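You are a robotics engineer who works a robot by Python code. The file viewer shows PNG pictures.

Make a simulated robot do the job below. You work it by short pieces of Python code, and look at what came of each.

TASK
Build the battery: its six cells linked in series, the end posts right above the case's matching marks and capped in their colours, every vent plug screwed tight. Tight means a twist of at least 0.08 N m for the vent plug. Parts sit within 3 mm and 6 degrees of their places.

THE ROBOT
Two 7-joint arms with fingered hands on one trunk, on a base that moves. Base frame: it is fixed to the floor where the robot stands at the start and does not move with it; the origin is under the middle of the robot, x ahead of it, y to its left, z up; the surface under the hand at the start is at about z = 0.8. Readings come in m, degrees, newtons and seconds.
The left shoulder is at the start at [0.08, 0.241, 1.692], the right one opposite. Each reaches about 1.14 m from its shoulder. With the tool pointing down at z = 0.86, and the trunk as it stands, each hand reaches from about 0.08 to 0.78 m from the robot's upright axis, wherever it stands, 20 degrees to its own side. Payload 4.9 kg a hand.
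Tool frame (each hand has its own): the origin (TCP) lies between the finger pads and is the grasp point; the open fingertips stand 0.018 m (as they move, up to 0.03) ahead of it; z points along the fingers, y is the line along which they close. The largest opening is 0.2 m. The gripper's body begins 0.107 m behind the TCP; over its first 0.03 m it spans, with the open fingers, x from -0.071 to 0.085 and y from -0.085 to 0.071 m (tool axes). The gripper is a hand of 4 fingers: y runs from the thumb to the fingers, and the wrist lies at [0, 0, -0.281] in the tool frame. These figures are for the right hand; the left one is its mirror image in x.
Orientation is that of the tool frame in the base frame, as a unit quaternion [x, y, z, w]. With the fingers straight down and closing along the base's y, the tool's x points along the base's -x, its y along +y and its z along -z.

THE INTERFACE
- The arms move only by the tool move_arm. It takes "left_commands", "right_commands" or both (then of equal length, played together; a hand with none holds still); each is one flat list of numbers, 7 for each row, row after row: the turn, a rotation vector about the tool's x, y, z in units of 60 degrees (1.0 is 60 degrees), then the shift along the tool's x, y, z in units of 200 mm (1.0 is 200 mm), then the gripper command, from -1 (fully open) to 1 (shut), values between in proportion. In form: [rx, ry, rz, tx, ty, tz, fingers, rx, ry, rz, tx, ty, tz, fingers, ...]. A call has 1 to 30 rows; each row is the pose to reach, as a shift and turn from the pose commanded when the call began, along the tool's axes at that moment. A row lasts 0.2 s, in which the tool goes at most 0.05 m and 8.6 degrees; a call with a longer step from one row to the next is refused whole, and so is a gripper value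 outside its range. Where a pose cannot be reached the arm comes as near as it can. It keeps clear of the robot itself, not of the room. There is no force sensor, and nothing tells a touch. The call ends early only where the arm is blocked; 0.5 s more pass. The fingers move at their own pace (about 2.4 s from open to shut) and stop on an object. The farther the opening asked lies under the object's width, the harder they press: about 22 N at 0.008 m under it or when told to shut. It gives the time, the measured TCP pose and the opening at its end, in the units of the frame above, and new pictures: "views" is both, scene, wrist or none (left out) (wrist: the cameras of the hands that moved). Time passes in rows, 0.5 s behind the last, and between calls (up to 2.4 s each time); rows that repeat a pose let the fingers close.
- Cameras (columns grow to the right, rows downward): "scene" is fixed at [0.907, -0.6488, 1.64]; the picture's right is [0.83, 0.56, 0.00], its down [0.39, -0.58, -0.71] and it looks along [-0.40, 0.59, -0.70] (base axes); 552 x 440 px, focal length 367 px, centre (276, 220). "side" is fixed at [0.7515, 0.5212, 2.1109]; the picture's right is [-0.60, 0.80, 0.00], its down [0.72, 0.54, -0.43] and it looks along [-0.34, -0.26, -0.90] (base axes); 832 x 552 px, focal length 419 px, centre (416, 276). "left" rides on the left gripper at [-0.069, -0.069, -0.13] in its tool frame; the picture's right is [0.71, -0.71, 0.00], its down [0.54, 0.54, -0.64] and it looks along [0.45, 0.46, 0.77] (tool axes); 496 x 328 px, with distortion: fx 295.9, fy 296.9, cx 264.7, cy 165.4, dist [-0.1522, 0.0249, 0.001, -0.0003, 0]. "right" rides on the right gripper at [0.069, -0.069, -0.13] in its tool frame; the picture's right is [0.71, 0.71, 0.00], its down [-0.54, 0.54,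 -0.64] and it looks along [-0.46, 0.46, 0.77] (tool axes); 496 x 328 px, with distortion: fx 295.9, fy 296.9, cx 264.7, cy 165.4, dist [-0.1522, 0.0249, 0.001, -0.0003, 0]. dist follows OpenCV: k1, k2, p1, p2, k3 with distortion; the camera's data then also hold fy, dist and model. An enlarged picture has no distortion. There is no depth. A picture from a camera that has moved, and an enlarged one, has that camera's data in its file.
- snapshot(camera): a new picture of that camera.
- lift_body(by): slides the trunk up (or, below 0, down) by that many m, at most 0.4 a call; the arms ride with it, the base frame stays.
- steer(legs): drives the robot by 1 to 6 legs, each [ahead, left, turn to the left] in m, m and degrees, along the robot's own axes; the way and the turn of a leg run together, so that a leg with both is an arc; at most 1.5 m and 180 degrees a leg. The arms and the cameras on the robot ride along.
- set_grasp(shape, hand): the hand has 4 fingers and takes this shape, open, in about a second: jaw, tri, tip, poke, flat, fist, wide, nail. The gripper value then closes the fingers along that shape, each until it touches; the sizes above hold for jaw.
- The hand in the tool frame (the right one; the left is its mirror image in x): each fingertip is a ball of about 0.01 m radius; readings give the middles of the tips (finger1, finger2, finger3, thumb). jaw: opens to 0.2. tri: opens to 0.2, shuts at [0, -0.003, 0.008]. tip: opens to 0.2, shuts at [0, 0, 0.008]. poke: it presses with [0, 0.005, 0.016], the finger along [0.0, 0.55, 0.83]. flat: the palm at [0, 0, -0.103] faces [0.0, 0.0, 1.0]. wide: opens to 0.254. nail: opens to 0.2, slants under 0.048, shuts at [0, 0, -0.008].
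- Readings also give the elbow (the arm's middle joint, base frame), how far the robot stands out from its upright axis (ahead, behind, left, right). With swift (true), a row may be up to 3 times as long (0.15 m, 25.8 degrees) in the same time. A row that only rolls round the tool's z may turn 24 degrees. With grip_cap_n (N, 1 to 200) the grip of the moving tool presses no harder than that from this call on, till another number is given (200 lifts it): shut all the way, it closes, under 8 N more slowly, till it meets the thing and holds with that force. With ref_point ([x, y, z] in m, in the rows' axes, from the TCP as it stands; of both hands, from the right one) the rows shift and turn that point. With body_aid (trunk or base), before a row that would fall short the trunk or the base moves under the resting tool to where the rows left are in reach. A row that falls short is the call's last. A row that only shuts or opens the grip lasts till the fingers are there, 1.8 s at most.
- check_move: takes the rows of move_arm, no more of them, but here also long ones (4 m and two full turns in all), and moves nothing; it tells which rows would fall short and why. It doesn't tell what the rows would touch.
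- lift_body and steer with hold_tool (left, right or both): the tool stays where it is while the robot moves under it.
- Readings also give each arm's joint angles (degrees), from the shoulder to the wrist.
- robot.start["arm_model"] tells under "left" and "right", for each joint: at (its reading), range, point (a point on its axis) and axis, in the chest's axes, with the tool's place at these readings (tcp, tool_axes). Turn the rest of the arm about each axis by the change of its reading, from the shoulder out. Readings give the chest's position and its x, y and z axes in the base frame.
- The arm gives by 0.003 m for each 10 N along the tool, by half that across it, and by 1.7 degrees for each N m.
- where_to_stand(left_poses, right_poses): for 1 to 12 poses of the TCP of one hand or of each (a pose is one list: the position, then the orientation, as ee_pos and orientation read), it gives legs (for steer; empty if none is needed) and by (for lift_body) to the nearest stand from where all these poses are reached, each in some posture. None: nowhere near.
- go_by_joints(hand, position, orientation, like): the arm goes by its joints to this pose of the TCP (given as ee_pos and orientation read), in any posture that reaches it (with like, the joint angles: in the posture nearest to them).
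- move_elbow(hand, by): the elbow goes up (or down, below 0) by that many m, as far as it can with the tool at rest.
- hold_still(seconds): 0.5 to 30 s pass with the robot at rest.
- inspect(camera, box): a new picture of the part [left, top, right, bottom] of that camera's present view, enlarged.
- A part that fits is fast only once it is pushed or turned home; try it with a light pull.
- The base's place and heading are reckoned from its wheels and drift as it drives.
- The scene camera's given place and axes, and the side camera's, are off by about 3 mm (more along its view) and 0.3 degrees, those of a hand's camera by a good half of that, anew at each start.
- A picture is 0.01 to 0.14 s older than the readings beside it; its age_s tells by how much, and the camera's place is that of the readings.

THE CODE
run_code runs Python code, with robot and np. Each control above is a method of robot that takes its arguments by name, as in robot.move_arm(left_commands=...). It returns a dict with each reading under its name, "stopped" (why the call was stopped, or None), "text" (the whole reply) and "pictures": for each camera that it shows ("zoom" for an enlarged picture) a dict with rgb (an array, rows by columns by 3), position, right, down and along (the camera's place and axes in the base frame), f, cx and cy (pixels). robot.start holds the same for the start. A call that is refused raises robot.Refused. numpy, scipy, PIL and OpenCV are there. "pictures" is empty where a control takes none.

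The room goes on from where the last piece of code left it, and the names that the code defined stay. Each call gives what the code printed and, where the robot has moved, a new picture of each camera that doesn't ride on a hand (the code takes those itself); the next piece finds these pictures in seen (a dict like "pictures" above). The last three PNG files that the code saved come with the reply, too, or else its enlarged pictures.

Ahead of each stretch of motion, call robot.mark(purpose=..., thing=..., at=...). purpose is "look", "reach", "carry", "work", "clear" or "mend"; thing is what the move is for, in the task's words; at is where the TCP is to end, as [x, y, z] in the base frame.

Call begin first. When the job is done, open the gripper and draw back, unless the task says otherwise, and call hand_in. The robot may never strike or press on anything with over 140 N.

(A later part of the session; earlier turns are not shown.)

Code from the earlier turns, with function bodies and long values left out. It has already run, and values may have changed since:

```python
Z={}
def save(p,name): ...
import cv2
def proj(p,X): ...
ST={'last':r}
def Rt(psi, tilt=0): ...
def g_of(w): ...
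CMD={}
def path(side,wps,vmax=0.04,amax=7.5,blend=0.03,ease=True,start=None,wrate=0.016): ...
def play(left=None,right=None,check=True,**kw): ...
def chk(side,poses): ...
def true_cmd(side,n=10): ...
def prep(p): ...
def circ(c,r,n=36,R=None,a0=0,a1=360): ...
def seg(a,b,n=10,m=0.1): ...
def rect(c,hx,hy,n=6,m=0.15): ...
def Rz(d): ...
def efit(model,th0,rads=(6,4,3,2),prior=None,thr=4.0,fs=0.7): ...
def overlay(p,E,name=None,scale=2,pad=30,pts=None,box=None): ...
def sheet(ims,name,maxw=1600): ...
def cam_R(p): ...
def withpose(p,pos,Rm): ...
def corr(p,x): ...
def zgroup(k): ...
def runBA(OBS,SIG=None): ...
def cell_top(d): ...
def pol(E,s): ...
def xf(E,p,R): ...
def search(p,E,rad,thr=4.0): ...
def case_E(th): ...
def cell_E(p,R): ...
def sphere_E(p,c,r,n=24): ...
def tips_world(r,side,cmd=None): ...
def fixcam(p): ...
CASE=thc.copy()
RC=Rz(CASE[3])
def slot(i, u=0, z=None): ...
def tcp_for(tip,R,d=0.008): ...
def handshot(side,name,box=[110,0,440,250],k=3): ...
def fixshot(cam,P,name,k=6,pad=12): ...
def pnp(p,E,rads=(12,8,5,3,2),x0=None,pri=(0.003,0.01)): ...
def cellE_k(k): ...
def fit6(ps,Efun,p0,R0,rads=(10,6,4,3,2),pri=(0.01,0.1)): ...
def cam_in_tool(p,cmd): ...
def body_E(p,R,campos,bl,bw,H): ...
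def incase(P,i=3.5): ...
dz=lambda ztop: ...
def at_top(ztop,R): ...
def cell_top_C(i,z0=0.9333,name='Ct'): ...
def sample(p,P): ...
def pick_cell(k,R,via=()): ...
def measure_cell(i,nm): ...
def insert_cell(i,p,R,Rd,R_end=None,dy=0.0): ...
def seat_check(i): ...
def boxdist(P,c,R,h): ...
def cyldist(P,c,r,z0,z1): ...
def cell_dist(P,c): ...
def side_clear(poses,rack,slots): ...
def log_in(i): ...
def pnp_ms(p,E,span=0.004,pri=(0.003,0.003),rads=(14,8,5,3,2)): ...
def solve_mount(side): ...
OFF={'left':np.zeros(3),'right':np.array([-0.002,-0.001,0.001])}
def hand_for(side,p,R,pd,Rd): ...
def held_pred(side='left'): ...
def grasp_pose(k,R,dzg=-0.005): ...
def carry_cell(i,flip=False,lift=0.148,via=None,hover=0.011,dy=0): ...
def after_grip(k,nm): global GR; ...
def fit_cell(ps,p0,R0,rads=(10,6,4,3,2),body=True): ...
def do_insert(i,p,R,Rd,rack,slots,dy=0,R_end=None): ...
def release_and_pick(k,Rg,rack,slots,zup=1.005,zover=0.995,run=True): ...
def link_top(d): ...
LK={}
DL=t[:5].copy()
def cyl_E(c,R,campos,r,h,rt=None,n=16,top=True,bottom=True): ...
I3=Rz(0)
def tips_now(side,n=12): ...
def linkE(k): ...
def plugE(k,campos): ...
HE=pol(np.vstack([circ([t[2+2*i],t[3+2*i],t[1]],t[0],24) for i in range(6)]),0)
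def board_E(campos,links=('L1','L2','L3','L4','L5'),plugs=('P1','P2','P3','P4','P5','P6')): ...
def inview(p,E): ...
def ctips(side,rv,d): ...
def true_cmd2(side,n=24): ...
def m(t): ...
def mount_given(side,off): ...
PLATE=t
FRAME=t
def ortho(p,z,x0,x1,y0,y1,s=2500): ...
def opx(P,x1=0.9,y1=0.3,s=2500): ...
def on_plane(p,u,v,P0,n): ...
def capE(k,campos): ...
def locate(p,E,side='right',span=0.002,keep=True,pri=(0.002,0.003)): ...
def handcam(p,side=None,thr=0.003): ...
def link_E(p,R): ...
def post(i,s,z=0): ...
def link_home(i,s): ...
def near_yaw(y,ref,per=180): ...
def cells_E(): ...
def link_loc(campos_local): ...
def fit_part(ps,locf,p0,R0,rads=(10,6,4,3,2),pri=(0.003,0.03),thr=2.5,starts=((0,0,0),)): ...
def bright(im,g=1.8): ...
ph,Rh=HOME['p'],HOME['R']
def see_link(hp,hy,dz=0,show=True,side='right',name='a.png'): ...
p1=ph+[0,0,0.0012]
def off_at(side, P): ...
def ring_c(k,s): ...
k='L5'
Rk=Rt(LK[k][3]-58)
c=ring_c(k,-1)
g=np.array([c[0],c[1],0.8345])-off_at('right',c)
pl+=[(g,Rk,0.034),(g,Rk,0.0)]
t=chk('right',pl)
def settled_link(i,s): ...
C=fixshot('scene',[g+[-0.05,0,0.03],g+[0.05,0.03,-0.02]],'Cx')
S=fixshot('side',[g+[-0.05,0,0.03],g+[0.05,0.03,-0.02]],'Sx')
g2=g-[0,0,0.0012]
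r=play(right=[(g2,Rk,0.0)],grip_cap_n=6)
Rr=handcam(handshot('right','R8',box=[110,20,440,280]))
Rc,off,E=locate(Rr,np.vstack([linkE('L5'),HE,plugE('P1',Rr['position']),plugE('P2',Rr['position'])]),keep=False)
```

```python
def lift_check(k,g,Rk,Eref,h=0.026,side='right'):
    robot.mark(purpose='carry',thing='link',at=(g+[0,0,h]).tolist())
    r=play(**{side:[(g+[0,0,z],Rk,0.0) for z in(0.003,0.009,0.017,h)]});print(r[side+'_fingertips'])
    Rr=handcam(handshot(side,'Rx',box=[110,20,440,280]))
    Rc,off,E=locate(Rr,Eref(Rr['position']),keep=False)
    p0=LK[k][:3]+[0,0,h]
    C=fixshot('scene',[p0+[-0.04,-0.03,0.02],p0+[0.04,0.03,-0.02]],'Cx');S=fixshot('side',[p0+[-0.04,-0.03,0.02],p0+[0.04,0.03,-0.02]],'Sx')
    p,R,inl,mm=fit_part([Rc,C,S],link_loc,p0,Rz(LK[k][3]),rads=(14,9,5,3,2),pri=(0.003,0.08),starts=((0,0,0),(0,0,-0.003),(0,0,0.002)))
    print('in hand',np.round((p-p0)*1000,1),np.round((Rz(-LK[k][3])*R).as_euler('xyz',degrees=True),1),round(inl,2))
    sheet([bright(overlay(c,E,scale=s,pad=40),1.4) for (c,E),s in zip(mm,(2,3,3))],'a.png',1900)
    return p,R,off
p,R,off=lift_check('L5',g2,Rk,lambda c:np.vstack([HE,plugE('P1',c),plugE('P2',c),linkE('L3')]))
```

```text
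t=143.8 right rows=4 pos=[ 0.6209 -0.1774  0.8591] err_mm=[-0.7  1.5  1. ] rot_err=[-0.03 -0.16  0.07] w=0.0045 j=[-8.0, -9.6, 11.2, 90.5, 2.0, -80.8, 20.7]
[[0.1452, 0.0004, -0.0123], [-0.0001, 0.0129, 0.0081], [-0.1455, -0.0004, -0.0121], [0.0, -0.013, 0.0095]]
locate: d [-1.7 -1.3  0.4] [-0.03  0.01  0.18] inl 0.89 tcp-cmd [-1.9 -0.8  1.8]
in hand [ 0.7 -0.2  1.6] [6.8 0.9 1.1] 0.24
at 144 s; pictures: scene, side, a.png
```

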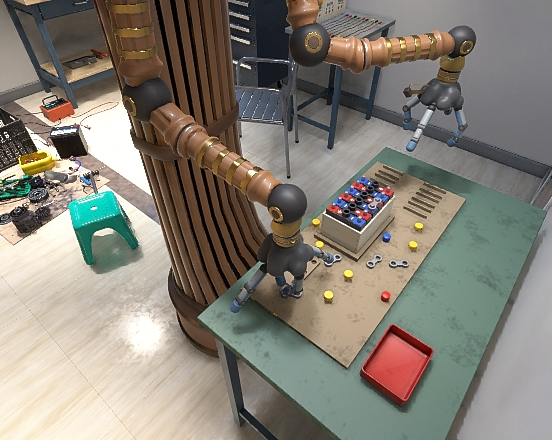

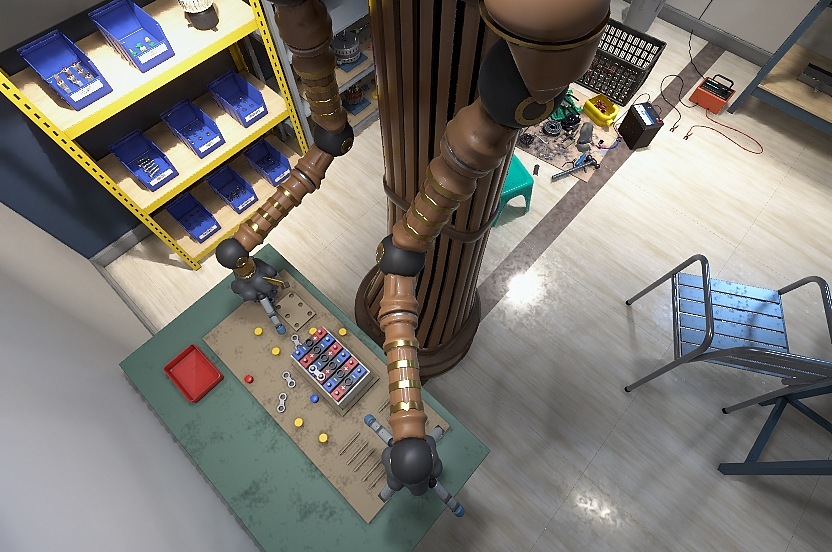

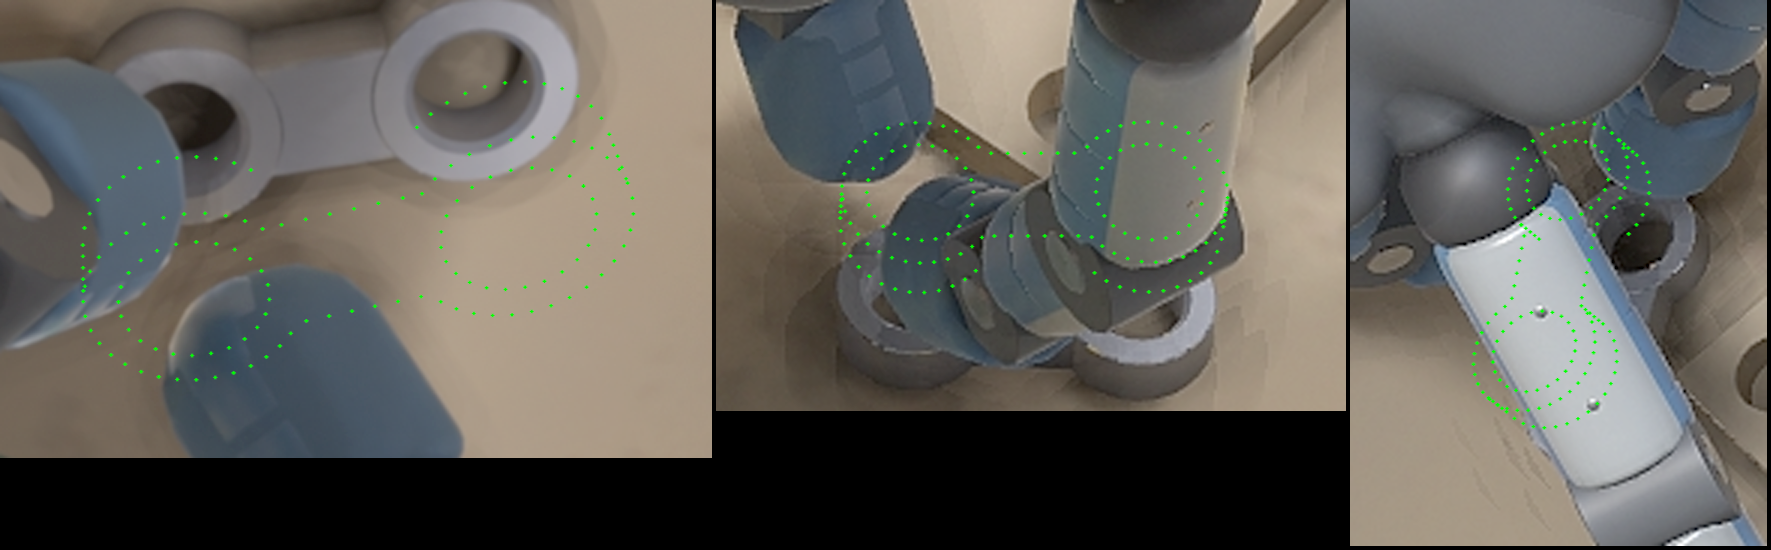

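```python
def refit_link(k,p0=None,y0=None,hand=None,rads=(8,5,3,2),name='b.png',extra=()):
    p0=LK[k][:3] if p0 is None else np.array(p0);y0=LK[k][3] if y0 is None else y0
    C=fixshot('scene',[p0+[-0.04,-0.03,0.02],p0+[0.04,0.03,-0.02]],'Cx');S=fixshot('side',[p0+[-0.04,-0.03,0.02],p0+[0.04,0.03,-0.02]],'Sx')
    ps=[S,C]+([hand] if hand is not None else []);loc=[link_loc(Rz(y0).inv().apply(c['position']-p0)) for c in ps]
    m=lambda t:[(c,xf(E,[t[0],t[1],0.8253],Rz(t[2]))) for c,E in zip(ps,loc)]
    best=None
    for d in[(0,0,0)]+list(extra):
        res=efit(m,np.r_[p0[:2],y0]+d,rads=rads,thr=2.5)
        if best is None or res[1]>best[1]:best=res
    t,inl,_=best;print(k,'moved',np.round((t[:2]-LK[k][:2])*1000,1),round(t[2]-LK[k][3],1),'inl',round(inl,2))
    sheet([bright(overlay(c,E,scale=s,pad=35),1.3) for (c,E),s in zip(m(t),(3,3,1.7))],name,1900)
    return np.array([t[0],t[1],0.8253,t[2]])
LK['L5']=refit_link('L5',hand=Rc if False else None)
c5=LK['L5'][:3];Rk=Rt(LK['L5'][3]-45);o=np.array([-0.0012,-0.0005,0.0018])
top=np.array([c5[0],c5[1],0.842])-o+RC.apply([0.001,-0.002,0])
robot.mark(purpose='mend',thing='link',at=top.tolist())
r=robot.set_grasp(shape='jaw',hand='right');ST['last']=r;CMD['right']['w']=0.2
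pl=path('right',[(top+[0,0,0.012],Rk,0.0)],wrate=0.017,blend=0.01)
r=play(right=pl,grip_cap_n=6);print(r['right_fingertips'])
Rr=handcam(handshot('right','R9',box=[110,20,440,280]));save(Rr,'a.png')
h=CMD['right']['p'];save(fixshot('scene',[h+[-0.08,-0.03,0.12],h+[0.08,0.03,0.12],h+[0,0,-0.04]],'Cj'),'c.png');print(tips_now('right'))
```

```text
L5 moved [-0.6  1. ] -3.0 inl 0.46
t=148.0 right rows=13 pos=[ 0.6366 -0.1701  0.8525] err_mm=[0.3 0.1 0.3] rot_err=[-0.09 -0.07 -0.18] w=0.0507 j=[-9.2, -7.5, 11.4, 87.8, 1.4, -80.3, 12.0]
[[0.0315, -0.0003, 0.0094], [0.0003, 0.0318, 0.0087], [-0.0298, 0.0002, 0.0087], [-0.0005, -0.0405, 0.0081]]
[[ 0.011  -0.0011  0.0101]
 [ 0.0001  0.0109  0.0101]
 [-0.0109 -0.0022  0.0101]
 [ 0.0001 -0.0172  0.0081]]
at 149 s; pictures: scene, side, b.png, a.png, c.png
```

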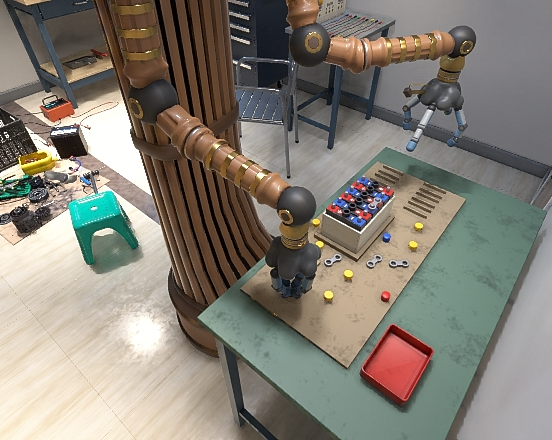

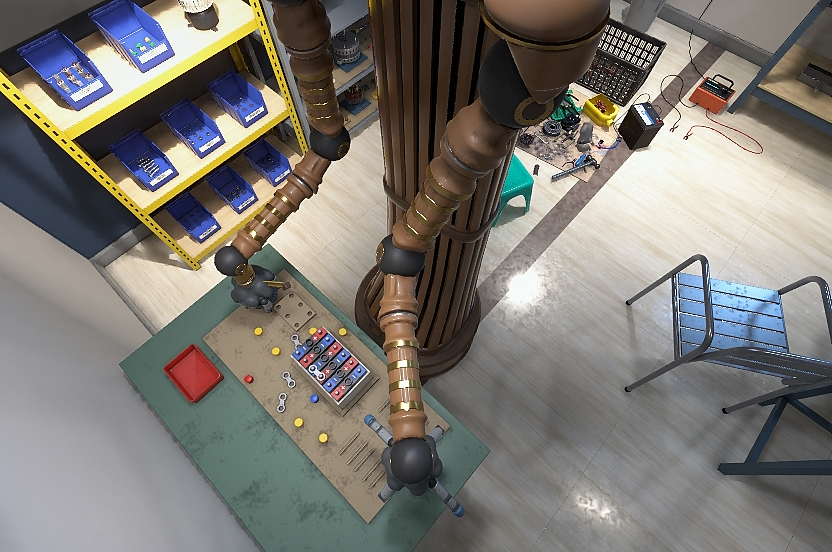

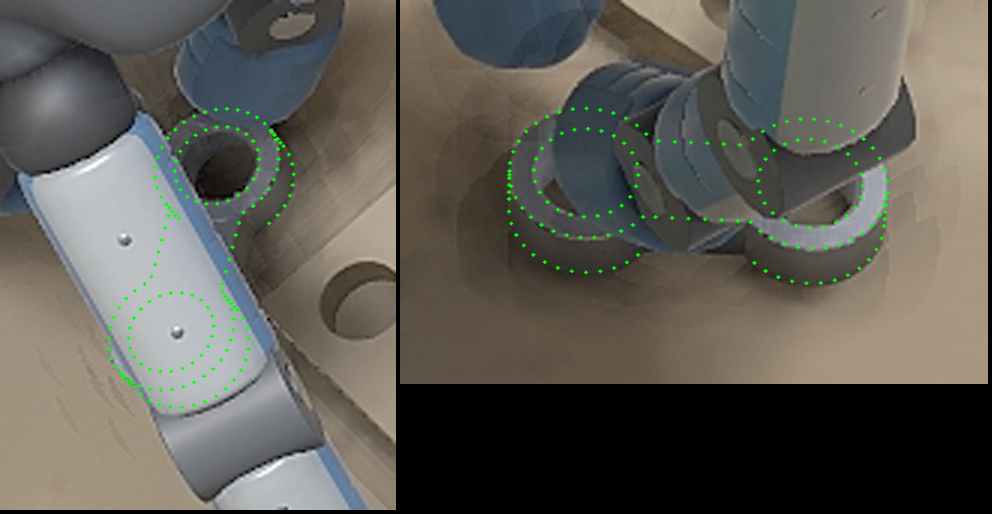

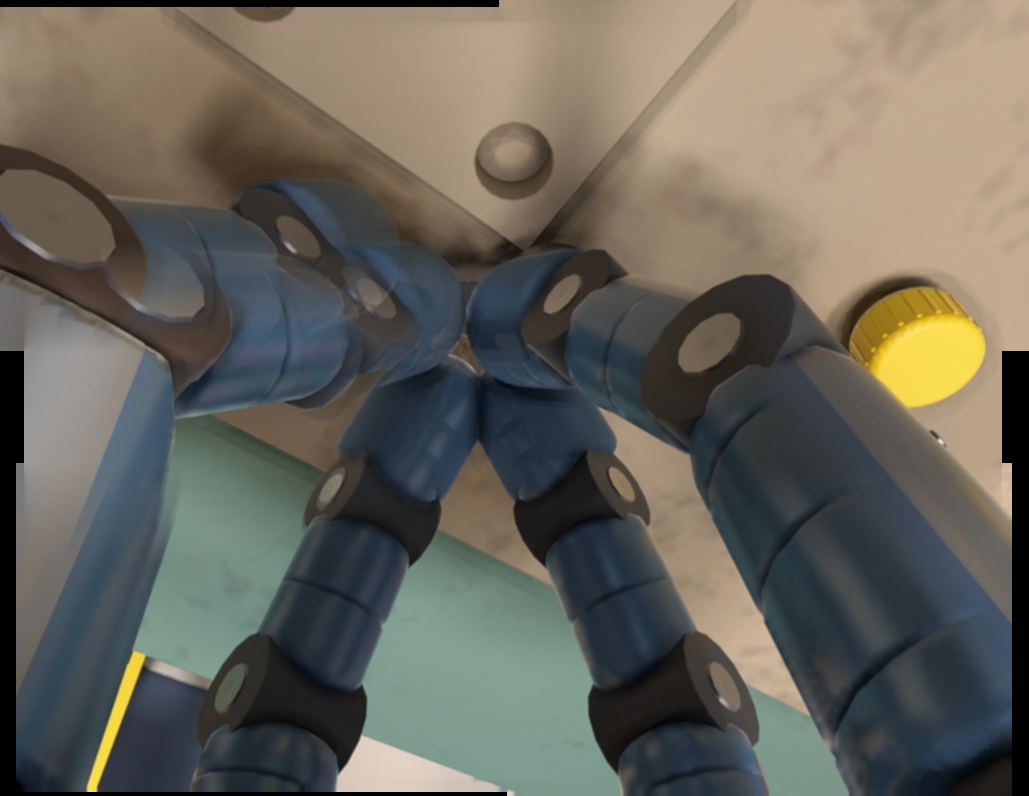

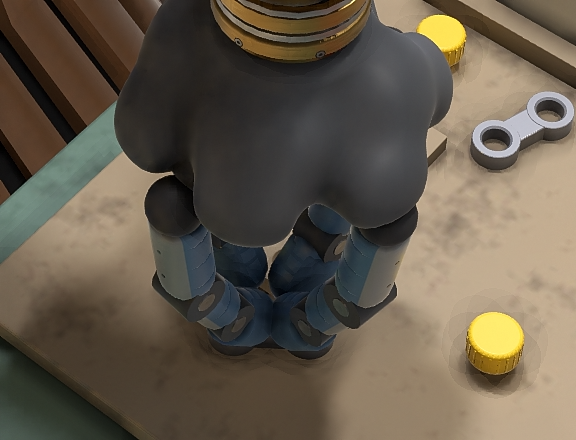

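```python
d=RC.apply([0.015,-0.005,0]);t1=top+[0,0,0.0003]
robot.mark(purpose='work',thing='link',at=(t1+d).tolist())
pl=[(top+[0,0,0.004],Rk,0.0),(t1,Rk,0.0),(t1+d*0.15,Rk,0.0),(t1+d*0.5,Rk,0.0),(t1+d*0.85,Rk,0.0),(t1+d,Rk,0.0),(t1+d+[0,0,0.006],Rk,0.0),(t1+d+[0,0,0.006],Rk,0.046)]
r=play(right=pl);print(r['right_fingertips'])
Rr=handcam(handshot('right','R9',box=[110,20,440,280]))
Rc,off,E=locate(Rr,np.vstack([HE,plugE('P1',Rr['position']),plugE('P2',Rr['position'])]),keep=False)
new=refit_link('L5',LK['L5'][:3]+d,hand=Rc,rads=(14,8,5,3,2),extra=[(-0.003,0.001,0),(0,0,8),(0,0,-8)]);save(Rr,'a.png');print(tips_now('right'))
```

```text
t=151.9 right rows=8 pos=[ 0.6515 -0.1772  0.8474] err_mm=[ 0.8 -0.5  0.9] rot_err=[-0.09 -0.07 -0.18] w=0.046 j=[-8.6, -5.4, 12.1, 85.0, 1.1, -79.5, 10.6]
[[0.0326, -0.0003, 0.0083], [-0.0006, 0.0326, 0.0078], [-0.0325, 0.0001, 0.0082], [0.0006, -0.0332, 0.0087]]
locate: d [-0.5 -1.3 -1. ] [-0.07  0.05 -0.07] inl 0.42 tcp-cmd [-0.7 -0.8  0.3]
L5 moved [13.7 -6.3] 9.2 inl 0.26
[[ 0.0331 -0.0001  0.008 ]
 [ 0.0001  0.0328  0.008 ]
 [-0.0329 -0.0002  0.008 ]
 [ 0.0002 -0.0333  0.009 ]]
at 152 s; pictures: scene, side, b.png, a.png
```

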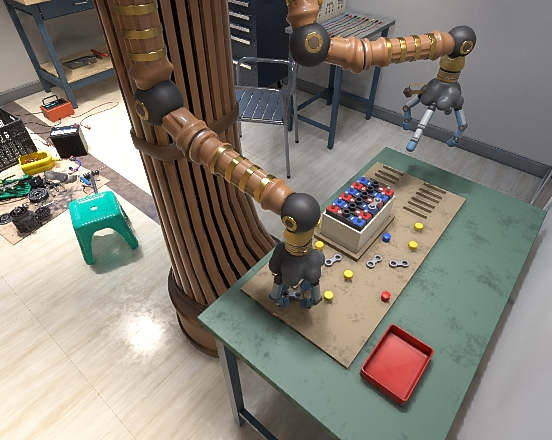

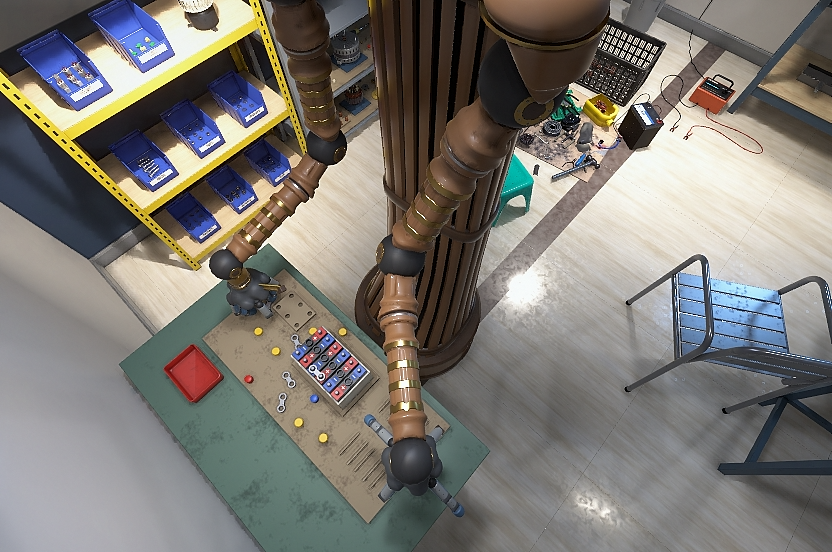

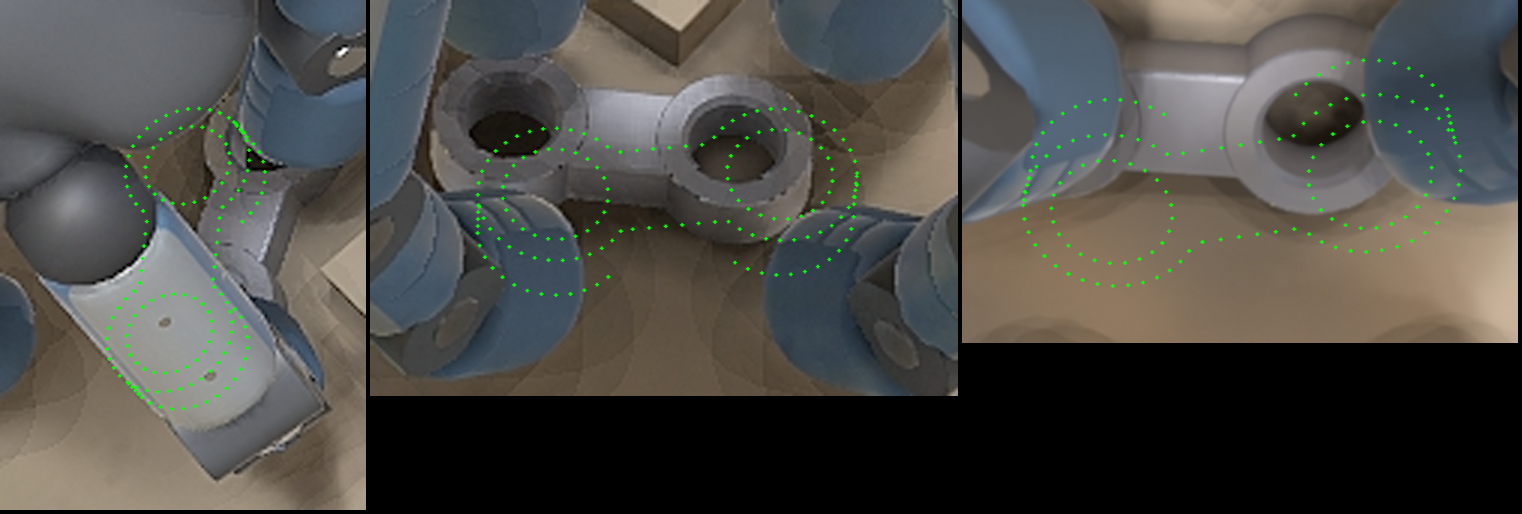

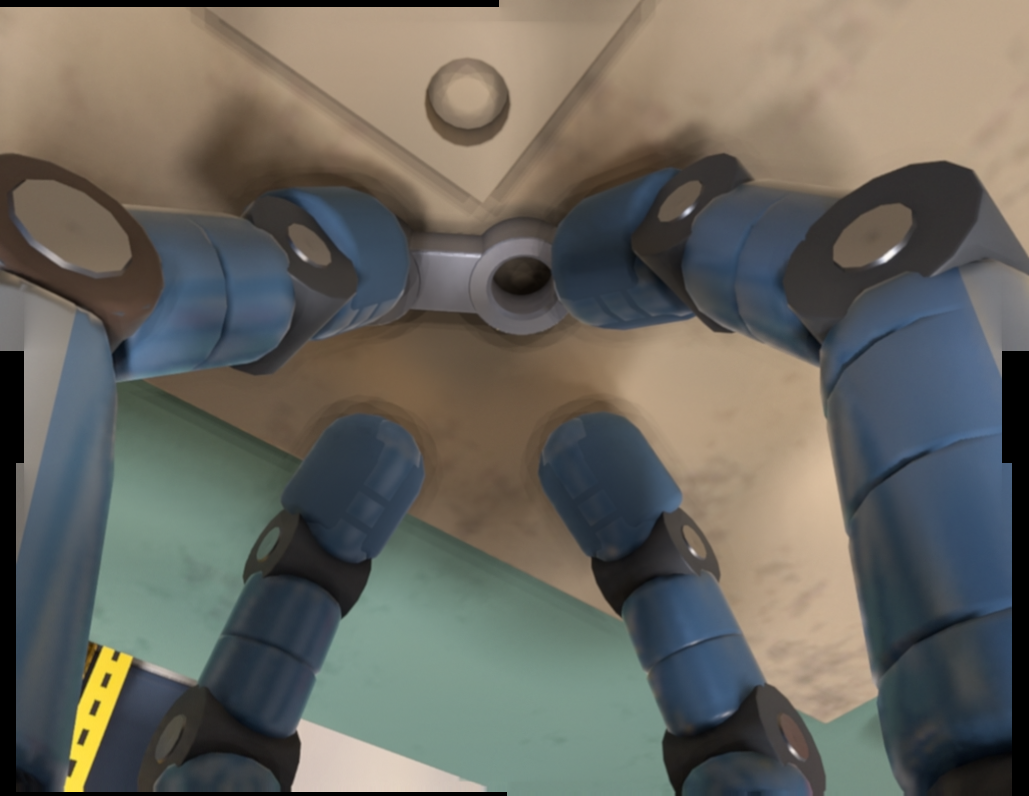

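```python
new=refit_link('L5',LK['L5'][:3]+d*0.25,hand=Rc,rads=(12,8,5,3,2),extra=[(-0.003,0.001,0),(0.003,-0.001,0),(0,0,5),(0,0,-5)])
LK['L5']=new
def plate_dist(P): return boxdist(np.c_[P[:,:2],np.full(len(P),0.82)],[PLATE[0],PLATE[1],0.82],RC,[PLATE[2],PLATE[3],0.01])
def frame_dist(P): return boxdist(np.c_[P[:,:2],np.full(len(P),0.82)],[CASE[0],CASE[1],0.82],RC,[FRAME[0],FRAME[1],0.01])
def link_dist(P,L):
    Rl=Rz(L[3]);q=Rl.inv().apply(np.c_[P[:,:2]-L[:2],np.zeros(len(P))])
    return np.min([np.hypot(q[:,0]-DL[0],q[:,1])-DL[1],np.hypot(q[:,0]+DL[0],q[:,1])-DL[1],boxdist(q,[0,0,0],I3,[DL[0],DL[3],1])],0)
def jaw_pts(c,psi,rad): return np.array([[c[0]+rad*np.cos(np.radians(psi+a)),c[1]+rad*np.sin(np.radians(psi+a)),0] for a in(0,90,180,270)])
L=LK['L5'];res=[]
for du in np.arange(-0.004,0.0121,0.001):
  for dv in np.arange(-0.01,0.0041,0.001):
    for dp in(-10,-5,0,5,10,15):
      for rad in(0.033,0.035,0.037,0.039):
        c=L[:3]+RC.apply([du,dv,0]);P=jaw_pts(c,L[3]-45+dp,rad);P2=jaw_pts(c,L[3]-45+dp,0.026)
        a=min(plate_dist(P).min(),plate_dist(P2).min());b=link_dist(P,L).min()
        if a>0.0115 and b>0.0115:res.append((np.hypot(du,dv)+abs(dp)*0.0004,du,dv,dp,rad,a,b))
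res.sort();print(np.array(res[:8]))
```

```text
L5 moved [ 2.9 -1.7] -3.8 inl 0.49
[[ 0.0032  0.003  -0.001   0.      0.035   0.0122  0.0119]
 [ 0.0032  0.003  -0.001   0.      0.037   0.0118  0.0137]
 [ 0.0036  0.003  -0.002   0.      0.037   0.0123  0.0131]
 [ 0.0036  0.003  -0.002   0.      0.039   0.0123  0.0149]
 [ 0.0041  0.004  -0.001   0.      0.037   0.0118  0.0129]
 [ 0.0042  0.003  -0.003   0.      0.037   0.0123  0.0125]
 [ 0.0042  0.003  -0.003   0.      0.039   0.0123  0.0143]
 [ 0.0045  0.004  -0.002   0.      0.037   0.0128  0.0123]]
at 152 s; pictures: b.png
```

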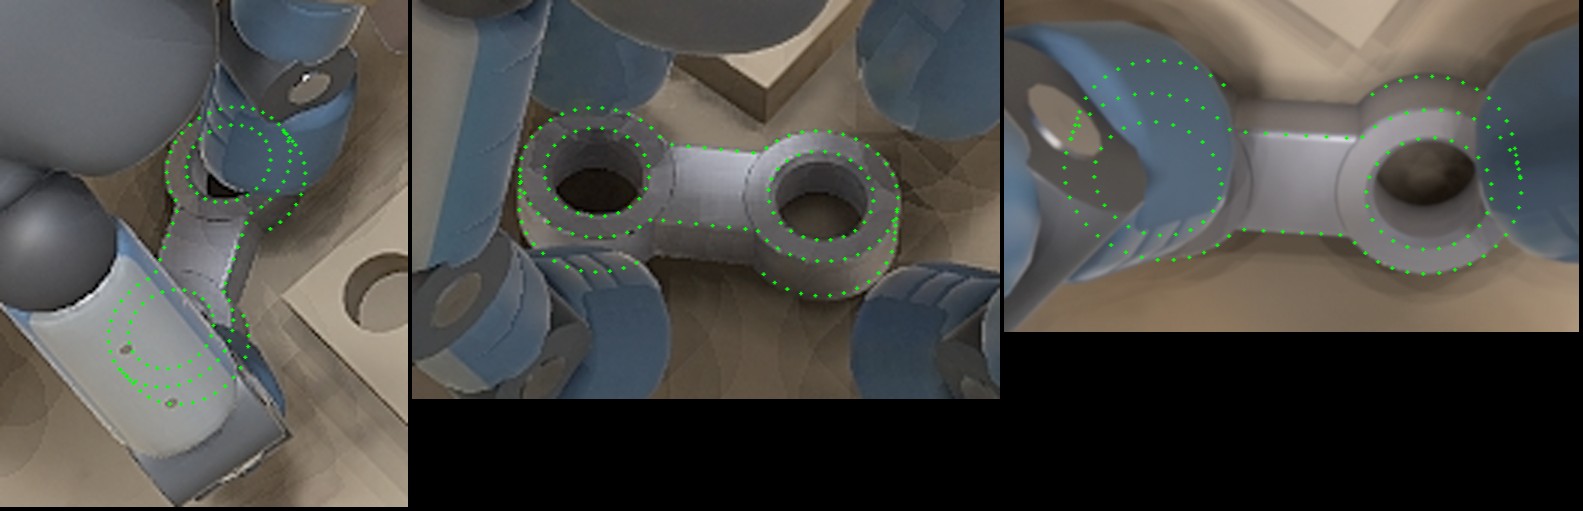

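```python
o=np.array([-0.0008,-0.0006,0.0013]);c=L[:3]+RC.apply([0.003,-0.0012,0]);Rk=Rt(L[3]-45)
g=np.array([c[0],c[1],0.834])-o
robot.mark(purpose='reach',thing='link',at=g.tolist())
r=play(right=[(g+[0,0,0.012],Rk,0.051),(g+[0,0,0.005],Rk,0.051),(g,Rk,0.051)]);print(r['right_fingertips'])
r=play(right=[(g,Rk,0.0)],grip_cap_n=8);print(r['right_fingertips'])
print(tips_now('right'))
LK['L5']=refit_link('L5',c,rads=(10,6,3,2),extra=[(-0.002,0.001,0),(0,0,5),(0,0,-5)])
```

```text
t=152.9 right rows=3 pos=[ 0.6407 -0.1703  0.8329] err_mm=[-0.2  1.   0.2] rot_err=[-0.07  0.09  0.1 ] w=0.051 j=[-8.7, -6.0, 11.3, 83.6, 1.2, -77.7, 15.1]
[[0.0345, -0.0002, 0.0083], [-0.0001, 0.0347, 0.0082], [-0.0349, -0.0001, 0.0077], [0.0002, -0.0347, 0.008]]
t=154.2 right rows=1 pos=[ 0.6412 -0.1704  0.8332] err_mm=[0.3 0.9 0.5] rot_err=[0.  0.  0.2] w=0.0325 j=[-8.7, -6.1, 11.3, 83.7, 1.2, -77.7, 15.1]
[[0.0224, -0.001, 0.0067], [-0.0012, 0.0235, 0.0065], [-0.026, 0.0009, 0.0071], [0.0003, -0.0213, 0.0075]]
[[ 0.0231 -0.0011  0.0072]
 [-0.0009  0.0229  0.0072]
 [-0.026   0.0008  0.0072]
 [ 0.0001 -0.022   0.0072]]
L5 moved [ 1.1 -1.4] 3.0 inl 0.41
at 154 s; pictures: scene, side, b.png
```

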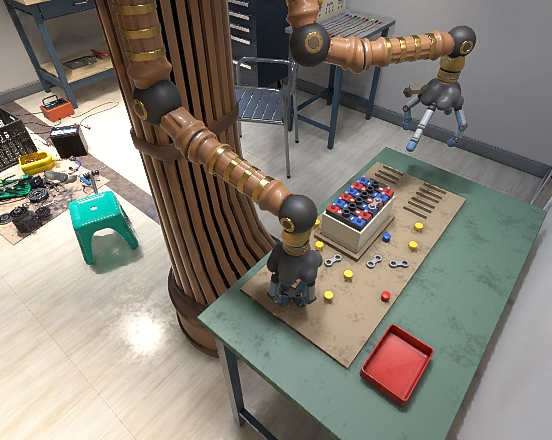

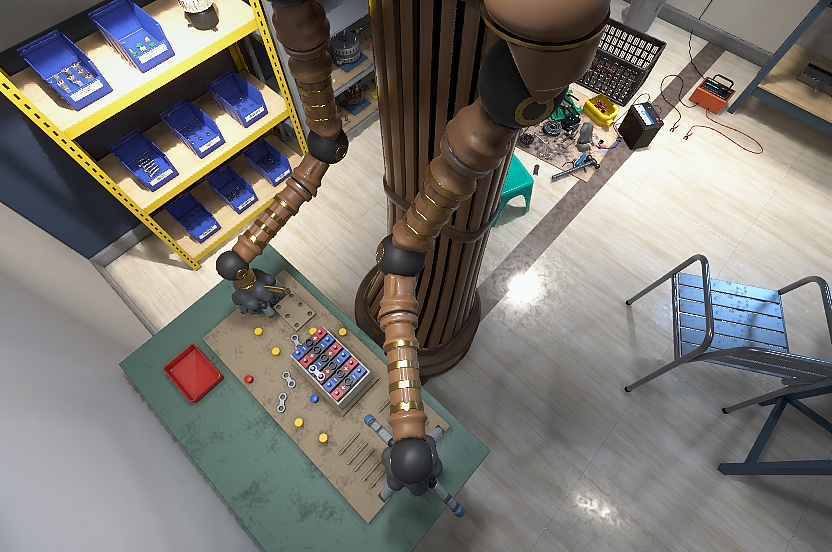

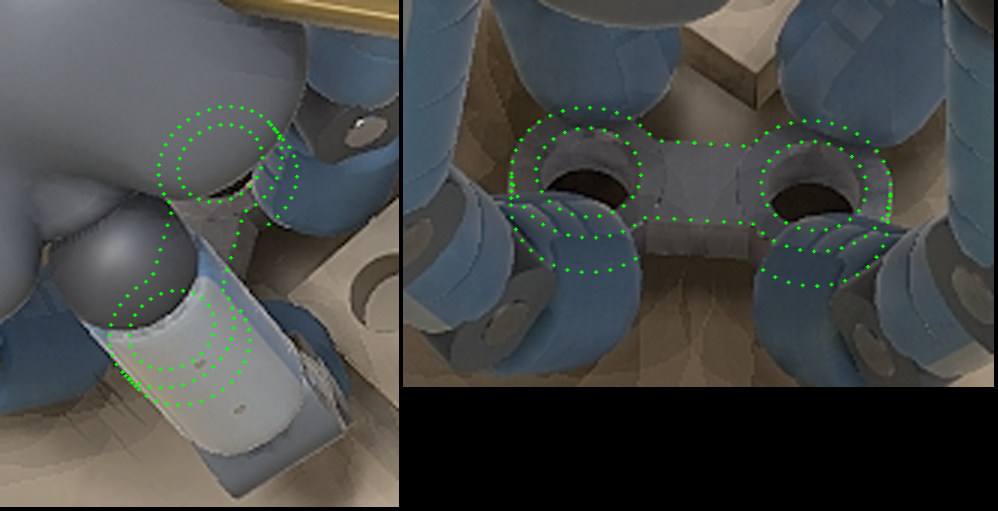

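```python
p,R,off=lift_check('L5',g,Rk,lambda c:np.vstack([HE,plugE('P1',c),plugE('P2',c),linkE('L3')]),h=0.02)
```

```text
t=155.5 right rows=4 pos=[ 0.6406 -0.1712  0.8521] err_mm=[-0.3  0.1 -0.6] rot_err=[-0.16  0.03  0.2 ] w=0.0235 j=[-8.6, -6.9, 11.2, 87.2, 1.3, -80.4, 15.1]
[[0.0208, 0.0, 0.0075], [0.0009, 0.0194, 0.0073], [-0.0224, -0.0005, 0.0082], [-0.0001, -0.0199, 0.0084]]
locate: d [-0.5 -0.7  0.2] [-0.02  0.13  0.13] inl 0.69 tcp-cmd [-0.7 -0.3  1.5]
in hand [-0.1  0.4  2.4] [3.5 1.7 1.1] 0.24
at 156 s; pictures: scene, side, a.png
```

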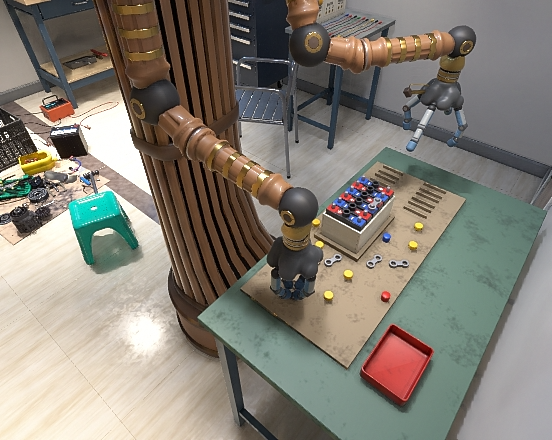

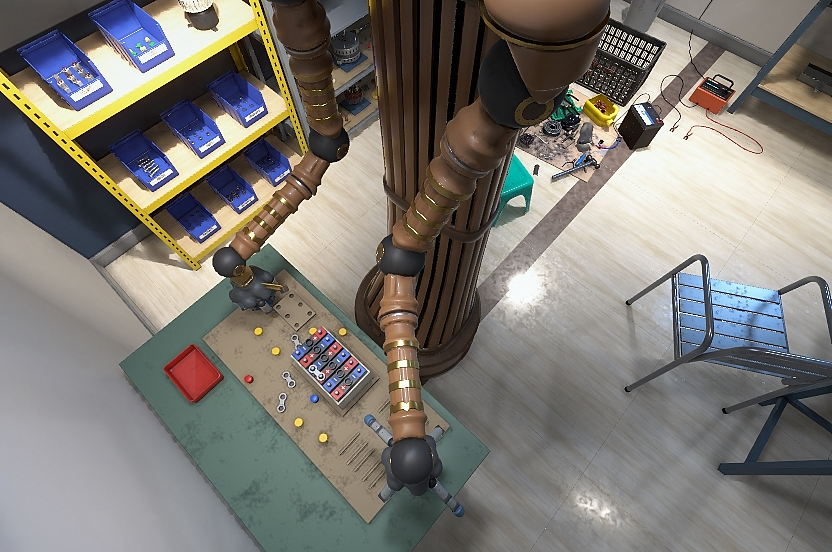

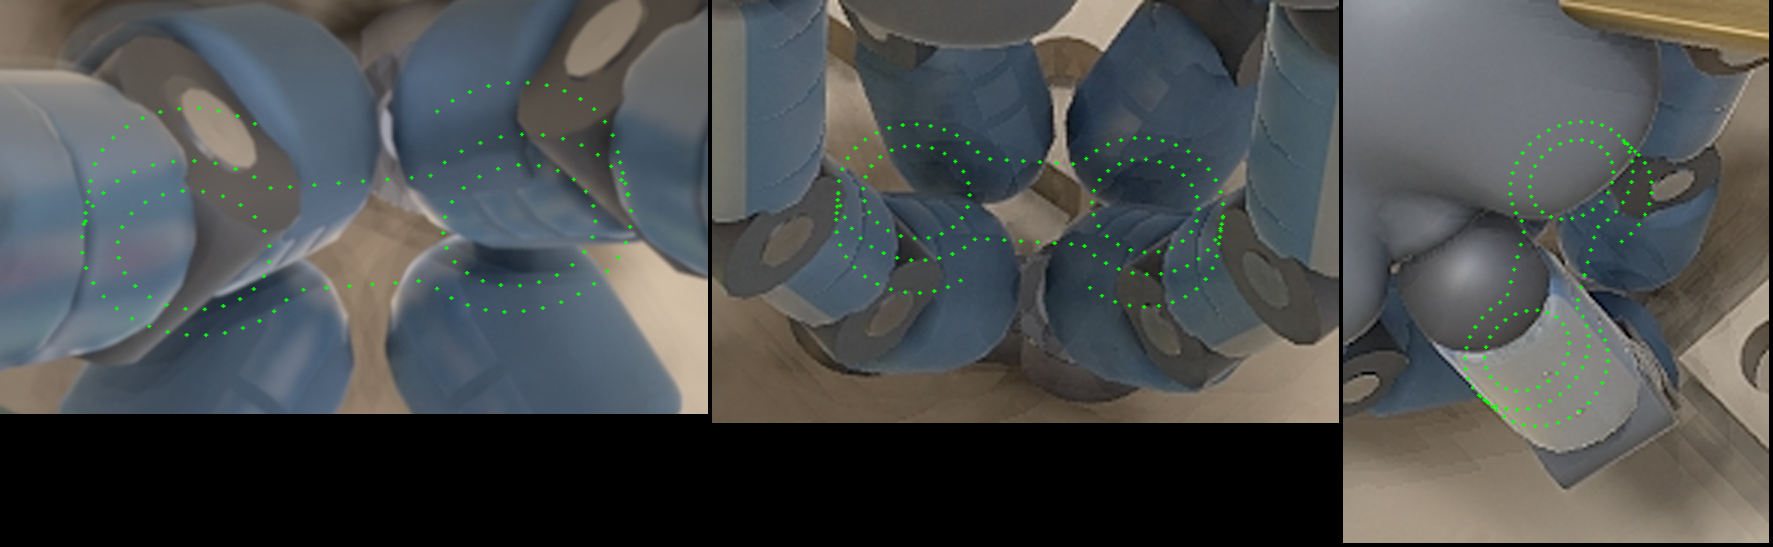

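```python
robot.mark(purpose='mend',thing='link',at=g.tolist())
c0=dict(CMD['right']);r=play(right=[(c0['p'],c0['R'],0.051)])
Rr=handcam(handshot('right','R9',box=[110,20,440,280]))
Rc,off,E=locate(Rr,np.vstack([HE,plugE('P1',Rr['position']),plugE('P2',Rr['position'])]),keep=False)
LK['L5']=refit_link('L5',hand=Rc,rads=(12,8,5,3,2),extra=[(-0.003,0.001,0),(0.003,-0.001,0),(0,0,7),(0,0,-7),(0,0.003,0),(0,-0.003,0)])
L=LK['L5'];res=[]
for du in np.arange(-0.004,0.0121,0.001):
  for dv in np.arange(-0.01,0.0041,0.001):
    for dp in(-10,-5,0,5,10,15):
      for rad in(0.033,0.035,0.037):
        c=L[:3]+RC.apply([du,dv,0]);P=jaw_pts(c,L[3]-45+dp,rad);P2=jaw_pts(c,L[3]-45+dp,0.026)
        a=min(plate_dist(P).min(),plate_dist(P2).min());b=link_dist(P,L).min()
        if a>0.0115 and b>0.0115:res.append((np.hypot(du,dv)+abs(dp)*0.0004,du,dv,dp,rad,a,b))
res.sort();print(np.array(res[:4]))
# knuckle of the pinch finger at a small opening (picture from the first link's placing)
C=Z['C23'];c=Z['R7']['cmd'];P0=c['p']+[-0.0026,-0.0005,0.0014]
for nm,uv,o_ in[('pip',(340,131),0.011),('dip',(281,174),0.0095),('thumb pip',(114,36),0.011)]:
    X=on_plane(C,*uv,P0+c['R'].apply([-o_,0,0]),c['R'].apply([1,0,0]));print(nm,c['R'].inv().apply(X-P0))
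```

```text
t=156.9 right rows=1 pos=[ 0.6415 -0.1698  0.8522] err_mm=[ 0.6  1.5 -0.5] rot_err=[-0.16  0.03  0.2 ] w=0.0497 j=[-8.6, -6.8, 11.1, 87.2, 1.3, -80.5, 15.2]
locate: d [-0.9 -0.8  0.7] [ 0.05 -0.01  0.06] inl 0.43 tcp-cmd [-1.  -0.3  2. ]
L5 moved [-4.1 -1.2] 2.6 inl 0.29
[[  0.0072   0.003   -0.001  -10.       0.037    0.0115   0.013 ]
 [  0.0076   0.003   -0.002  -10.       0.037    0.0115   0.012 ]
 [  0.008    0.006   -0.      -5.       0.035    0.0123   0.0119]
 [  0.008    0.006   -0.      -5.       0.037    0.0123   0.0135]]
pip [-0.011   0.0556 -0.0486]
dip [-0.0095  0.0354 -0.0122]
thumb pip [-0.011  -0.0549 -0.0482]
at 157 s; pictures: scene, side, b.png
```

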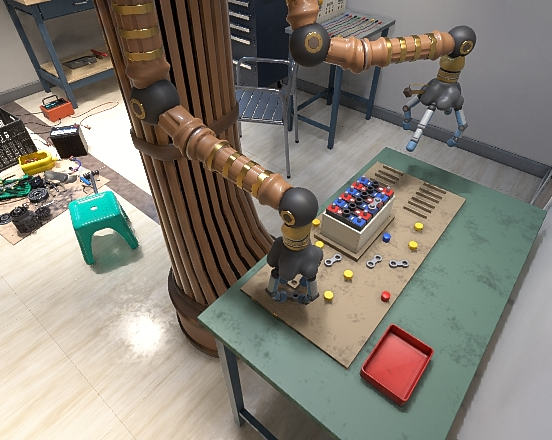

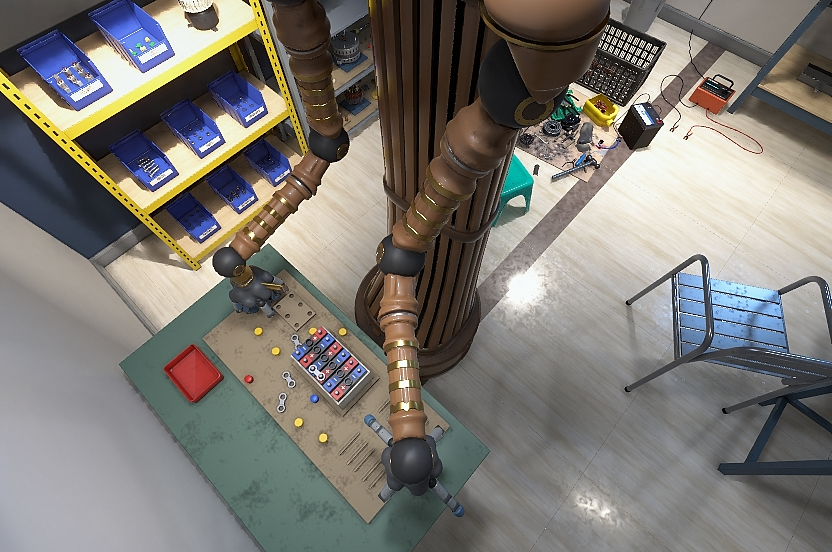

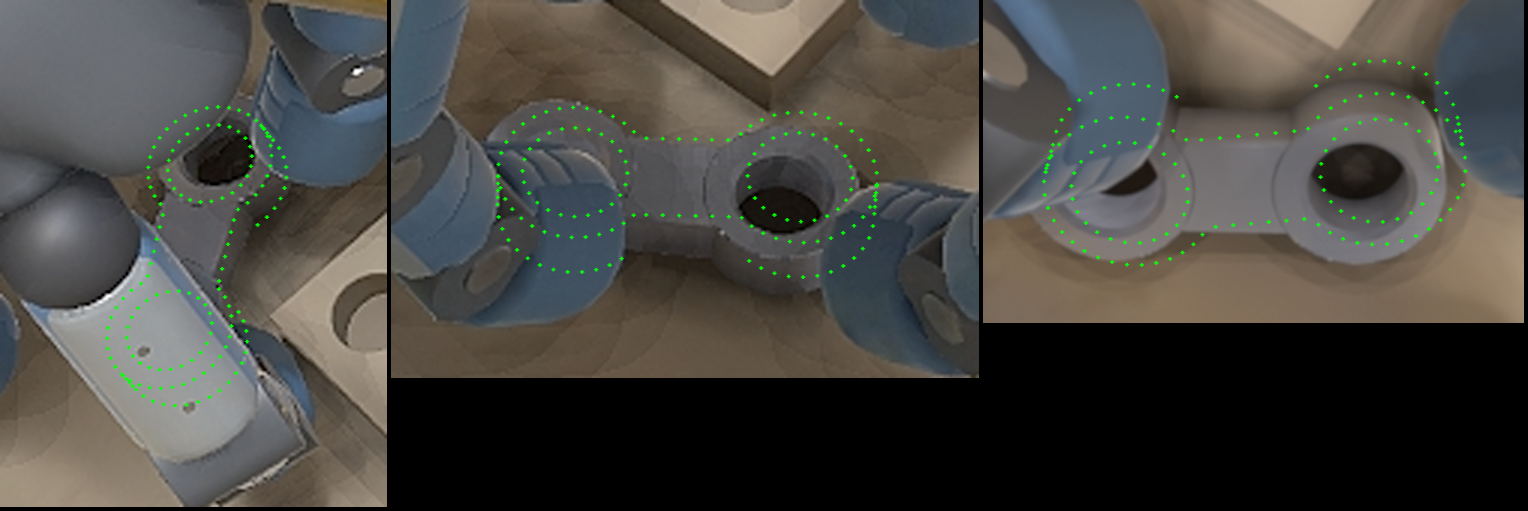

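```python
def gradmap(p,sig=1.2):
    key='_g%g'%sig
    if key not in p:
        im=np.log(np.asarray(p['rgb']).astype(np.float32)+12);im=cv2.GaussianBlur(im,(0,0),sig)
        p[key]=(cv2.Sobel(im,cv2.CV_32F,1,0)/8,cv2.Sobel(im,cv2.CV_32F,0,1)/8)
    return p[key]
def escore(p,E,sig=1.2,cap=0.02):
    gx,gy=gradmap(p,sig);u=proj(p,E[:,:3]);t=proj(p,E[:,:3]+1e-4*E[:,3:6])-u;t/=np.linalg.norm(t,axis=1)[:,None]+1e-12
    H,W=gx.shape[:2];i=np.clip(np.round(u[:,1]).astype(int),0,H-1);j=np.clip(np.round(u[:,0]).astype(int),0,W-1)
    gn=np.linalg.norm(gx[i,j]*-t[:,1:2]+gy[i,j]*t[:,0:1],axis=1);gt=np.linalg.norm(gx[i,j]*t[:,0:1]+gy[i,j]*t[:,1:2],axis=1)
    return np.mean(np.clip(gn-1.5*gt,0,cap))/cap
def refit_link(k,p0=None,y0=None,hand=None,span=0.006,aspan=10,name='b.png',use='SC'):
    p0=LK[k][:3] if p0 is None else np.array(p0);y0=LK[k][3] if y0 is None else y0
    m_=0.035+span;bx=[p0+[-m_,-m_,0.0],p0+[m_,m_,0.0],p0+[m_,-m_,0],p0+[-m_,m_,0]]
    ps=[fixshot({'S':'side','C':'scene'}[u],bx,u+'x',pad=3) for u in use]+([hand] if hand is not None else [])
    loc=[link_loc(Rz(y0).inv().apply(c['position']-p0)) for c in ps]
    m=lambda t:[(c,xf(E,[t[0],t[1],0.8253],Rz(t[2]))) for c,E in zip(ps,loc)]
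    st=0.001 if span<=0.008 else 0.0015;res=[]
    for a in np.arange(-aspan,aspan+0.1,2.5 if span<=0.008 else 4):
        base=[(c,xf(E,[p0[0],p0[1],0.8253],Rz(y0+a))) for c,E in zip(ps,loc)]
        for dx in np.arange(-span,span+1e-6,st):
            for dy in np.arange(-span,span+1e-6,st):
                res.append((sum(escore(c,E+[dx,dy,0,0,0,0],2.0 if c['f']>2000 else 3.0,0.012) for c,E in base),p0[0]+dx,p0[1]+dy,y0+a))
    res.sort(reverse=True);best=None
    for q in res[:4]:
        out=efit(m,q[1:],rads=(4,3,2),thr=2.0)
        if best is None or out[1]>best[1]:best=out
    t,inl,_=best;print(k,'at',np.round(t,4),'moved',np.round((t[:2]-LK[k][:2])*1000,1),round(t[2]-LK[k][3],1),'inl',round(inl,2))
    sheet([bright(overlay(c,E,scale=3 if c['f']>2000 else 1.7,pad=35),1.3) for (c,E) in m(t)],name,1900)
    return np.array([t[0],t[1],0.8253,t[2]])
LK['L5']=refit_link('L5',hand=Rc)
L=LK['L5'];res=[]
for du in np.arange(-0.004,0.0121,0.001):
  for dv in np.arange(-0.01,0.0041,0.001):
    for dp in(-10,-5,0,5,10,15):
      for rad in(0.033,0.035,0.037):
        c=L[:3]+RC.apply([du,dv,0]);P=jaw_pts(c,L[3]-45+dp,rad);P2=jaw_pts(c,L[3]-45+dp,0.03)
        a=min(plate_dist(P).min(),plate_dist(P2).min());b=link_dist(P,L).min()
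        if a>0.0115 and b>0.0115:res.append((np.hypot(du,dv)+abs(dp)*0.0008,du,dv,dp,rad,a,b))
res.sort();print(np.array(res[:4]))
```

```text
L5 at [ 0.6324 -0.1751 25.6644] moved [-1.8 -2.1] -6.7 inl 0.44
[[ 0.006   0.006  -0.      0.      0.037   0.0125  0.0122]
 [ 0.0061  0.006   0.001   0.      0.037   0.0125  0.013 ]
 [ 0.0061  0.006  -0.001   0.      0.037   0.0125  0.0115]
 [ 0.0063  0.006   0.002   0.      0.035   0.0125  0.0122]]
at 157 s; pictures: b.png
```

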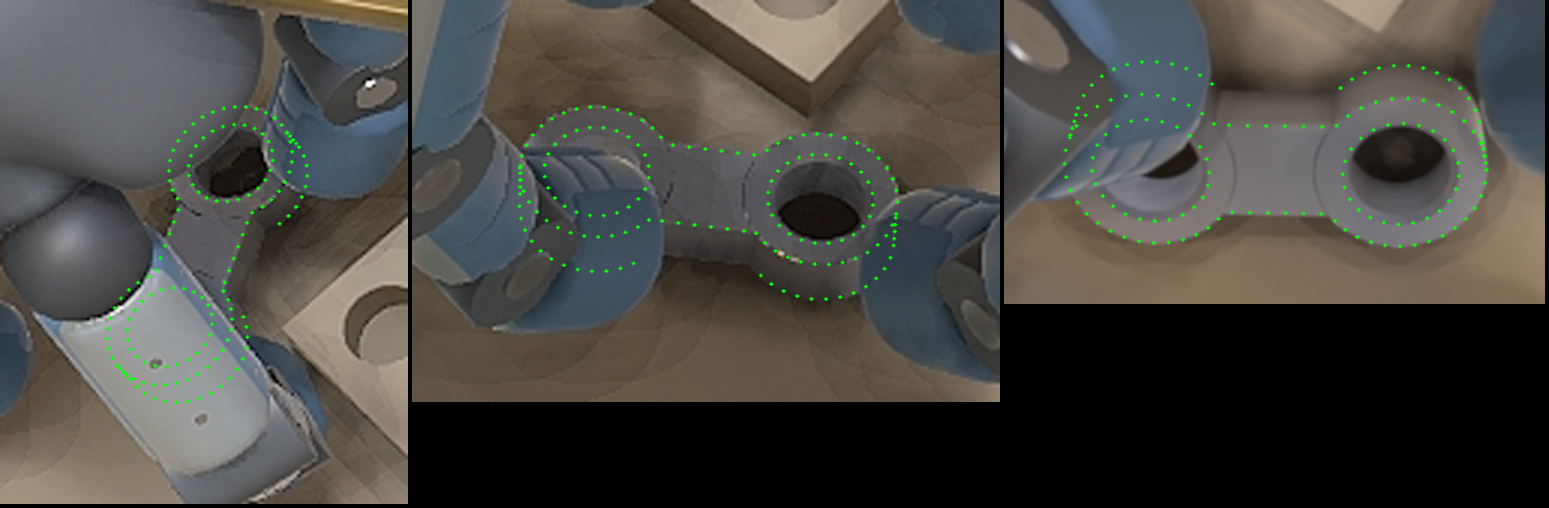

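```python
o=np.array([-0.0009,-0.0004,0.0017]);c=L[:3]+RC.apply([0.006,0.0005,0]);Rk=Rt(L[3]-45)
g=np.array([c[0],c[1],0.8355])-o;d=RC.apply([-0.002,-0.019,0])
robot.mark(purpose='work',thing='link',at=(g+d).tolist())
pl=[(g+[0,0,0.012],Rk,0.054),(g+[0,0,0.004],Rk,0.054),(g,Rk,0.054),(g+d*0.15,Rk,0.054),(g+d*0.5,Rk,0.052),(g+d*0.85,Rk,0.049),(g+d,Rk,0.046)]
r=play(right=pl);print(r['right_fingertips'])
Rr=handcam(handshot('right','R9',box=[110,20,440,280]))
Rc,off,E=locate(Rr,np.vstack([HE,plugE('P1',Rr['position']),plugE('P2',Rr['position'])]),keep=False)
LK['L5']=refit_link('L5',L[:3]+d*0.8,hand=Rc,span=0.008,aspan=15)
print('hand centre',CMD['right']['p']+off)
```

```text
t=158.8 right rows=7 pos=[ 0.6356 -0.1937  0.8338] err_mm=[ 0.2 -0.2  0. ] rot_err=[0.12 0.23 0.21] w=0.0461 j=[-7.1, -6.5, 12.9, 84.2, 1.5, -77.9, 12.9]
[[0.0272, 0.0007, 0.005], [-0.0004, 0.0271, 0.0058], [-0.0274, -0.0005, 0.0047], [0.0007, -0.0281, 0.0063]]
locate: d [-1.4 -1.2 -0.2] [-0.02  0.03  0.01] inl 0.68 tcp-cmd [-1.6 -0.7  1.2]
L5 at [ 0.6329 -0.1908 23.4916] moved [  0.5 -15.7] -2.2 inl 0.47
hand centre [ 0.6338 -0.1942  0.835 ]
at 159 s; pictures: scene, side, b.png
```

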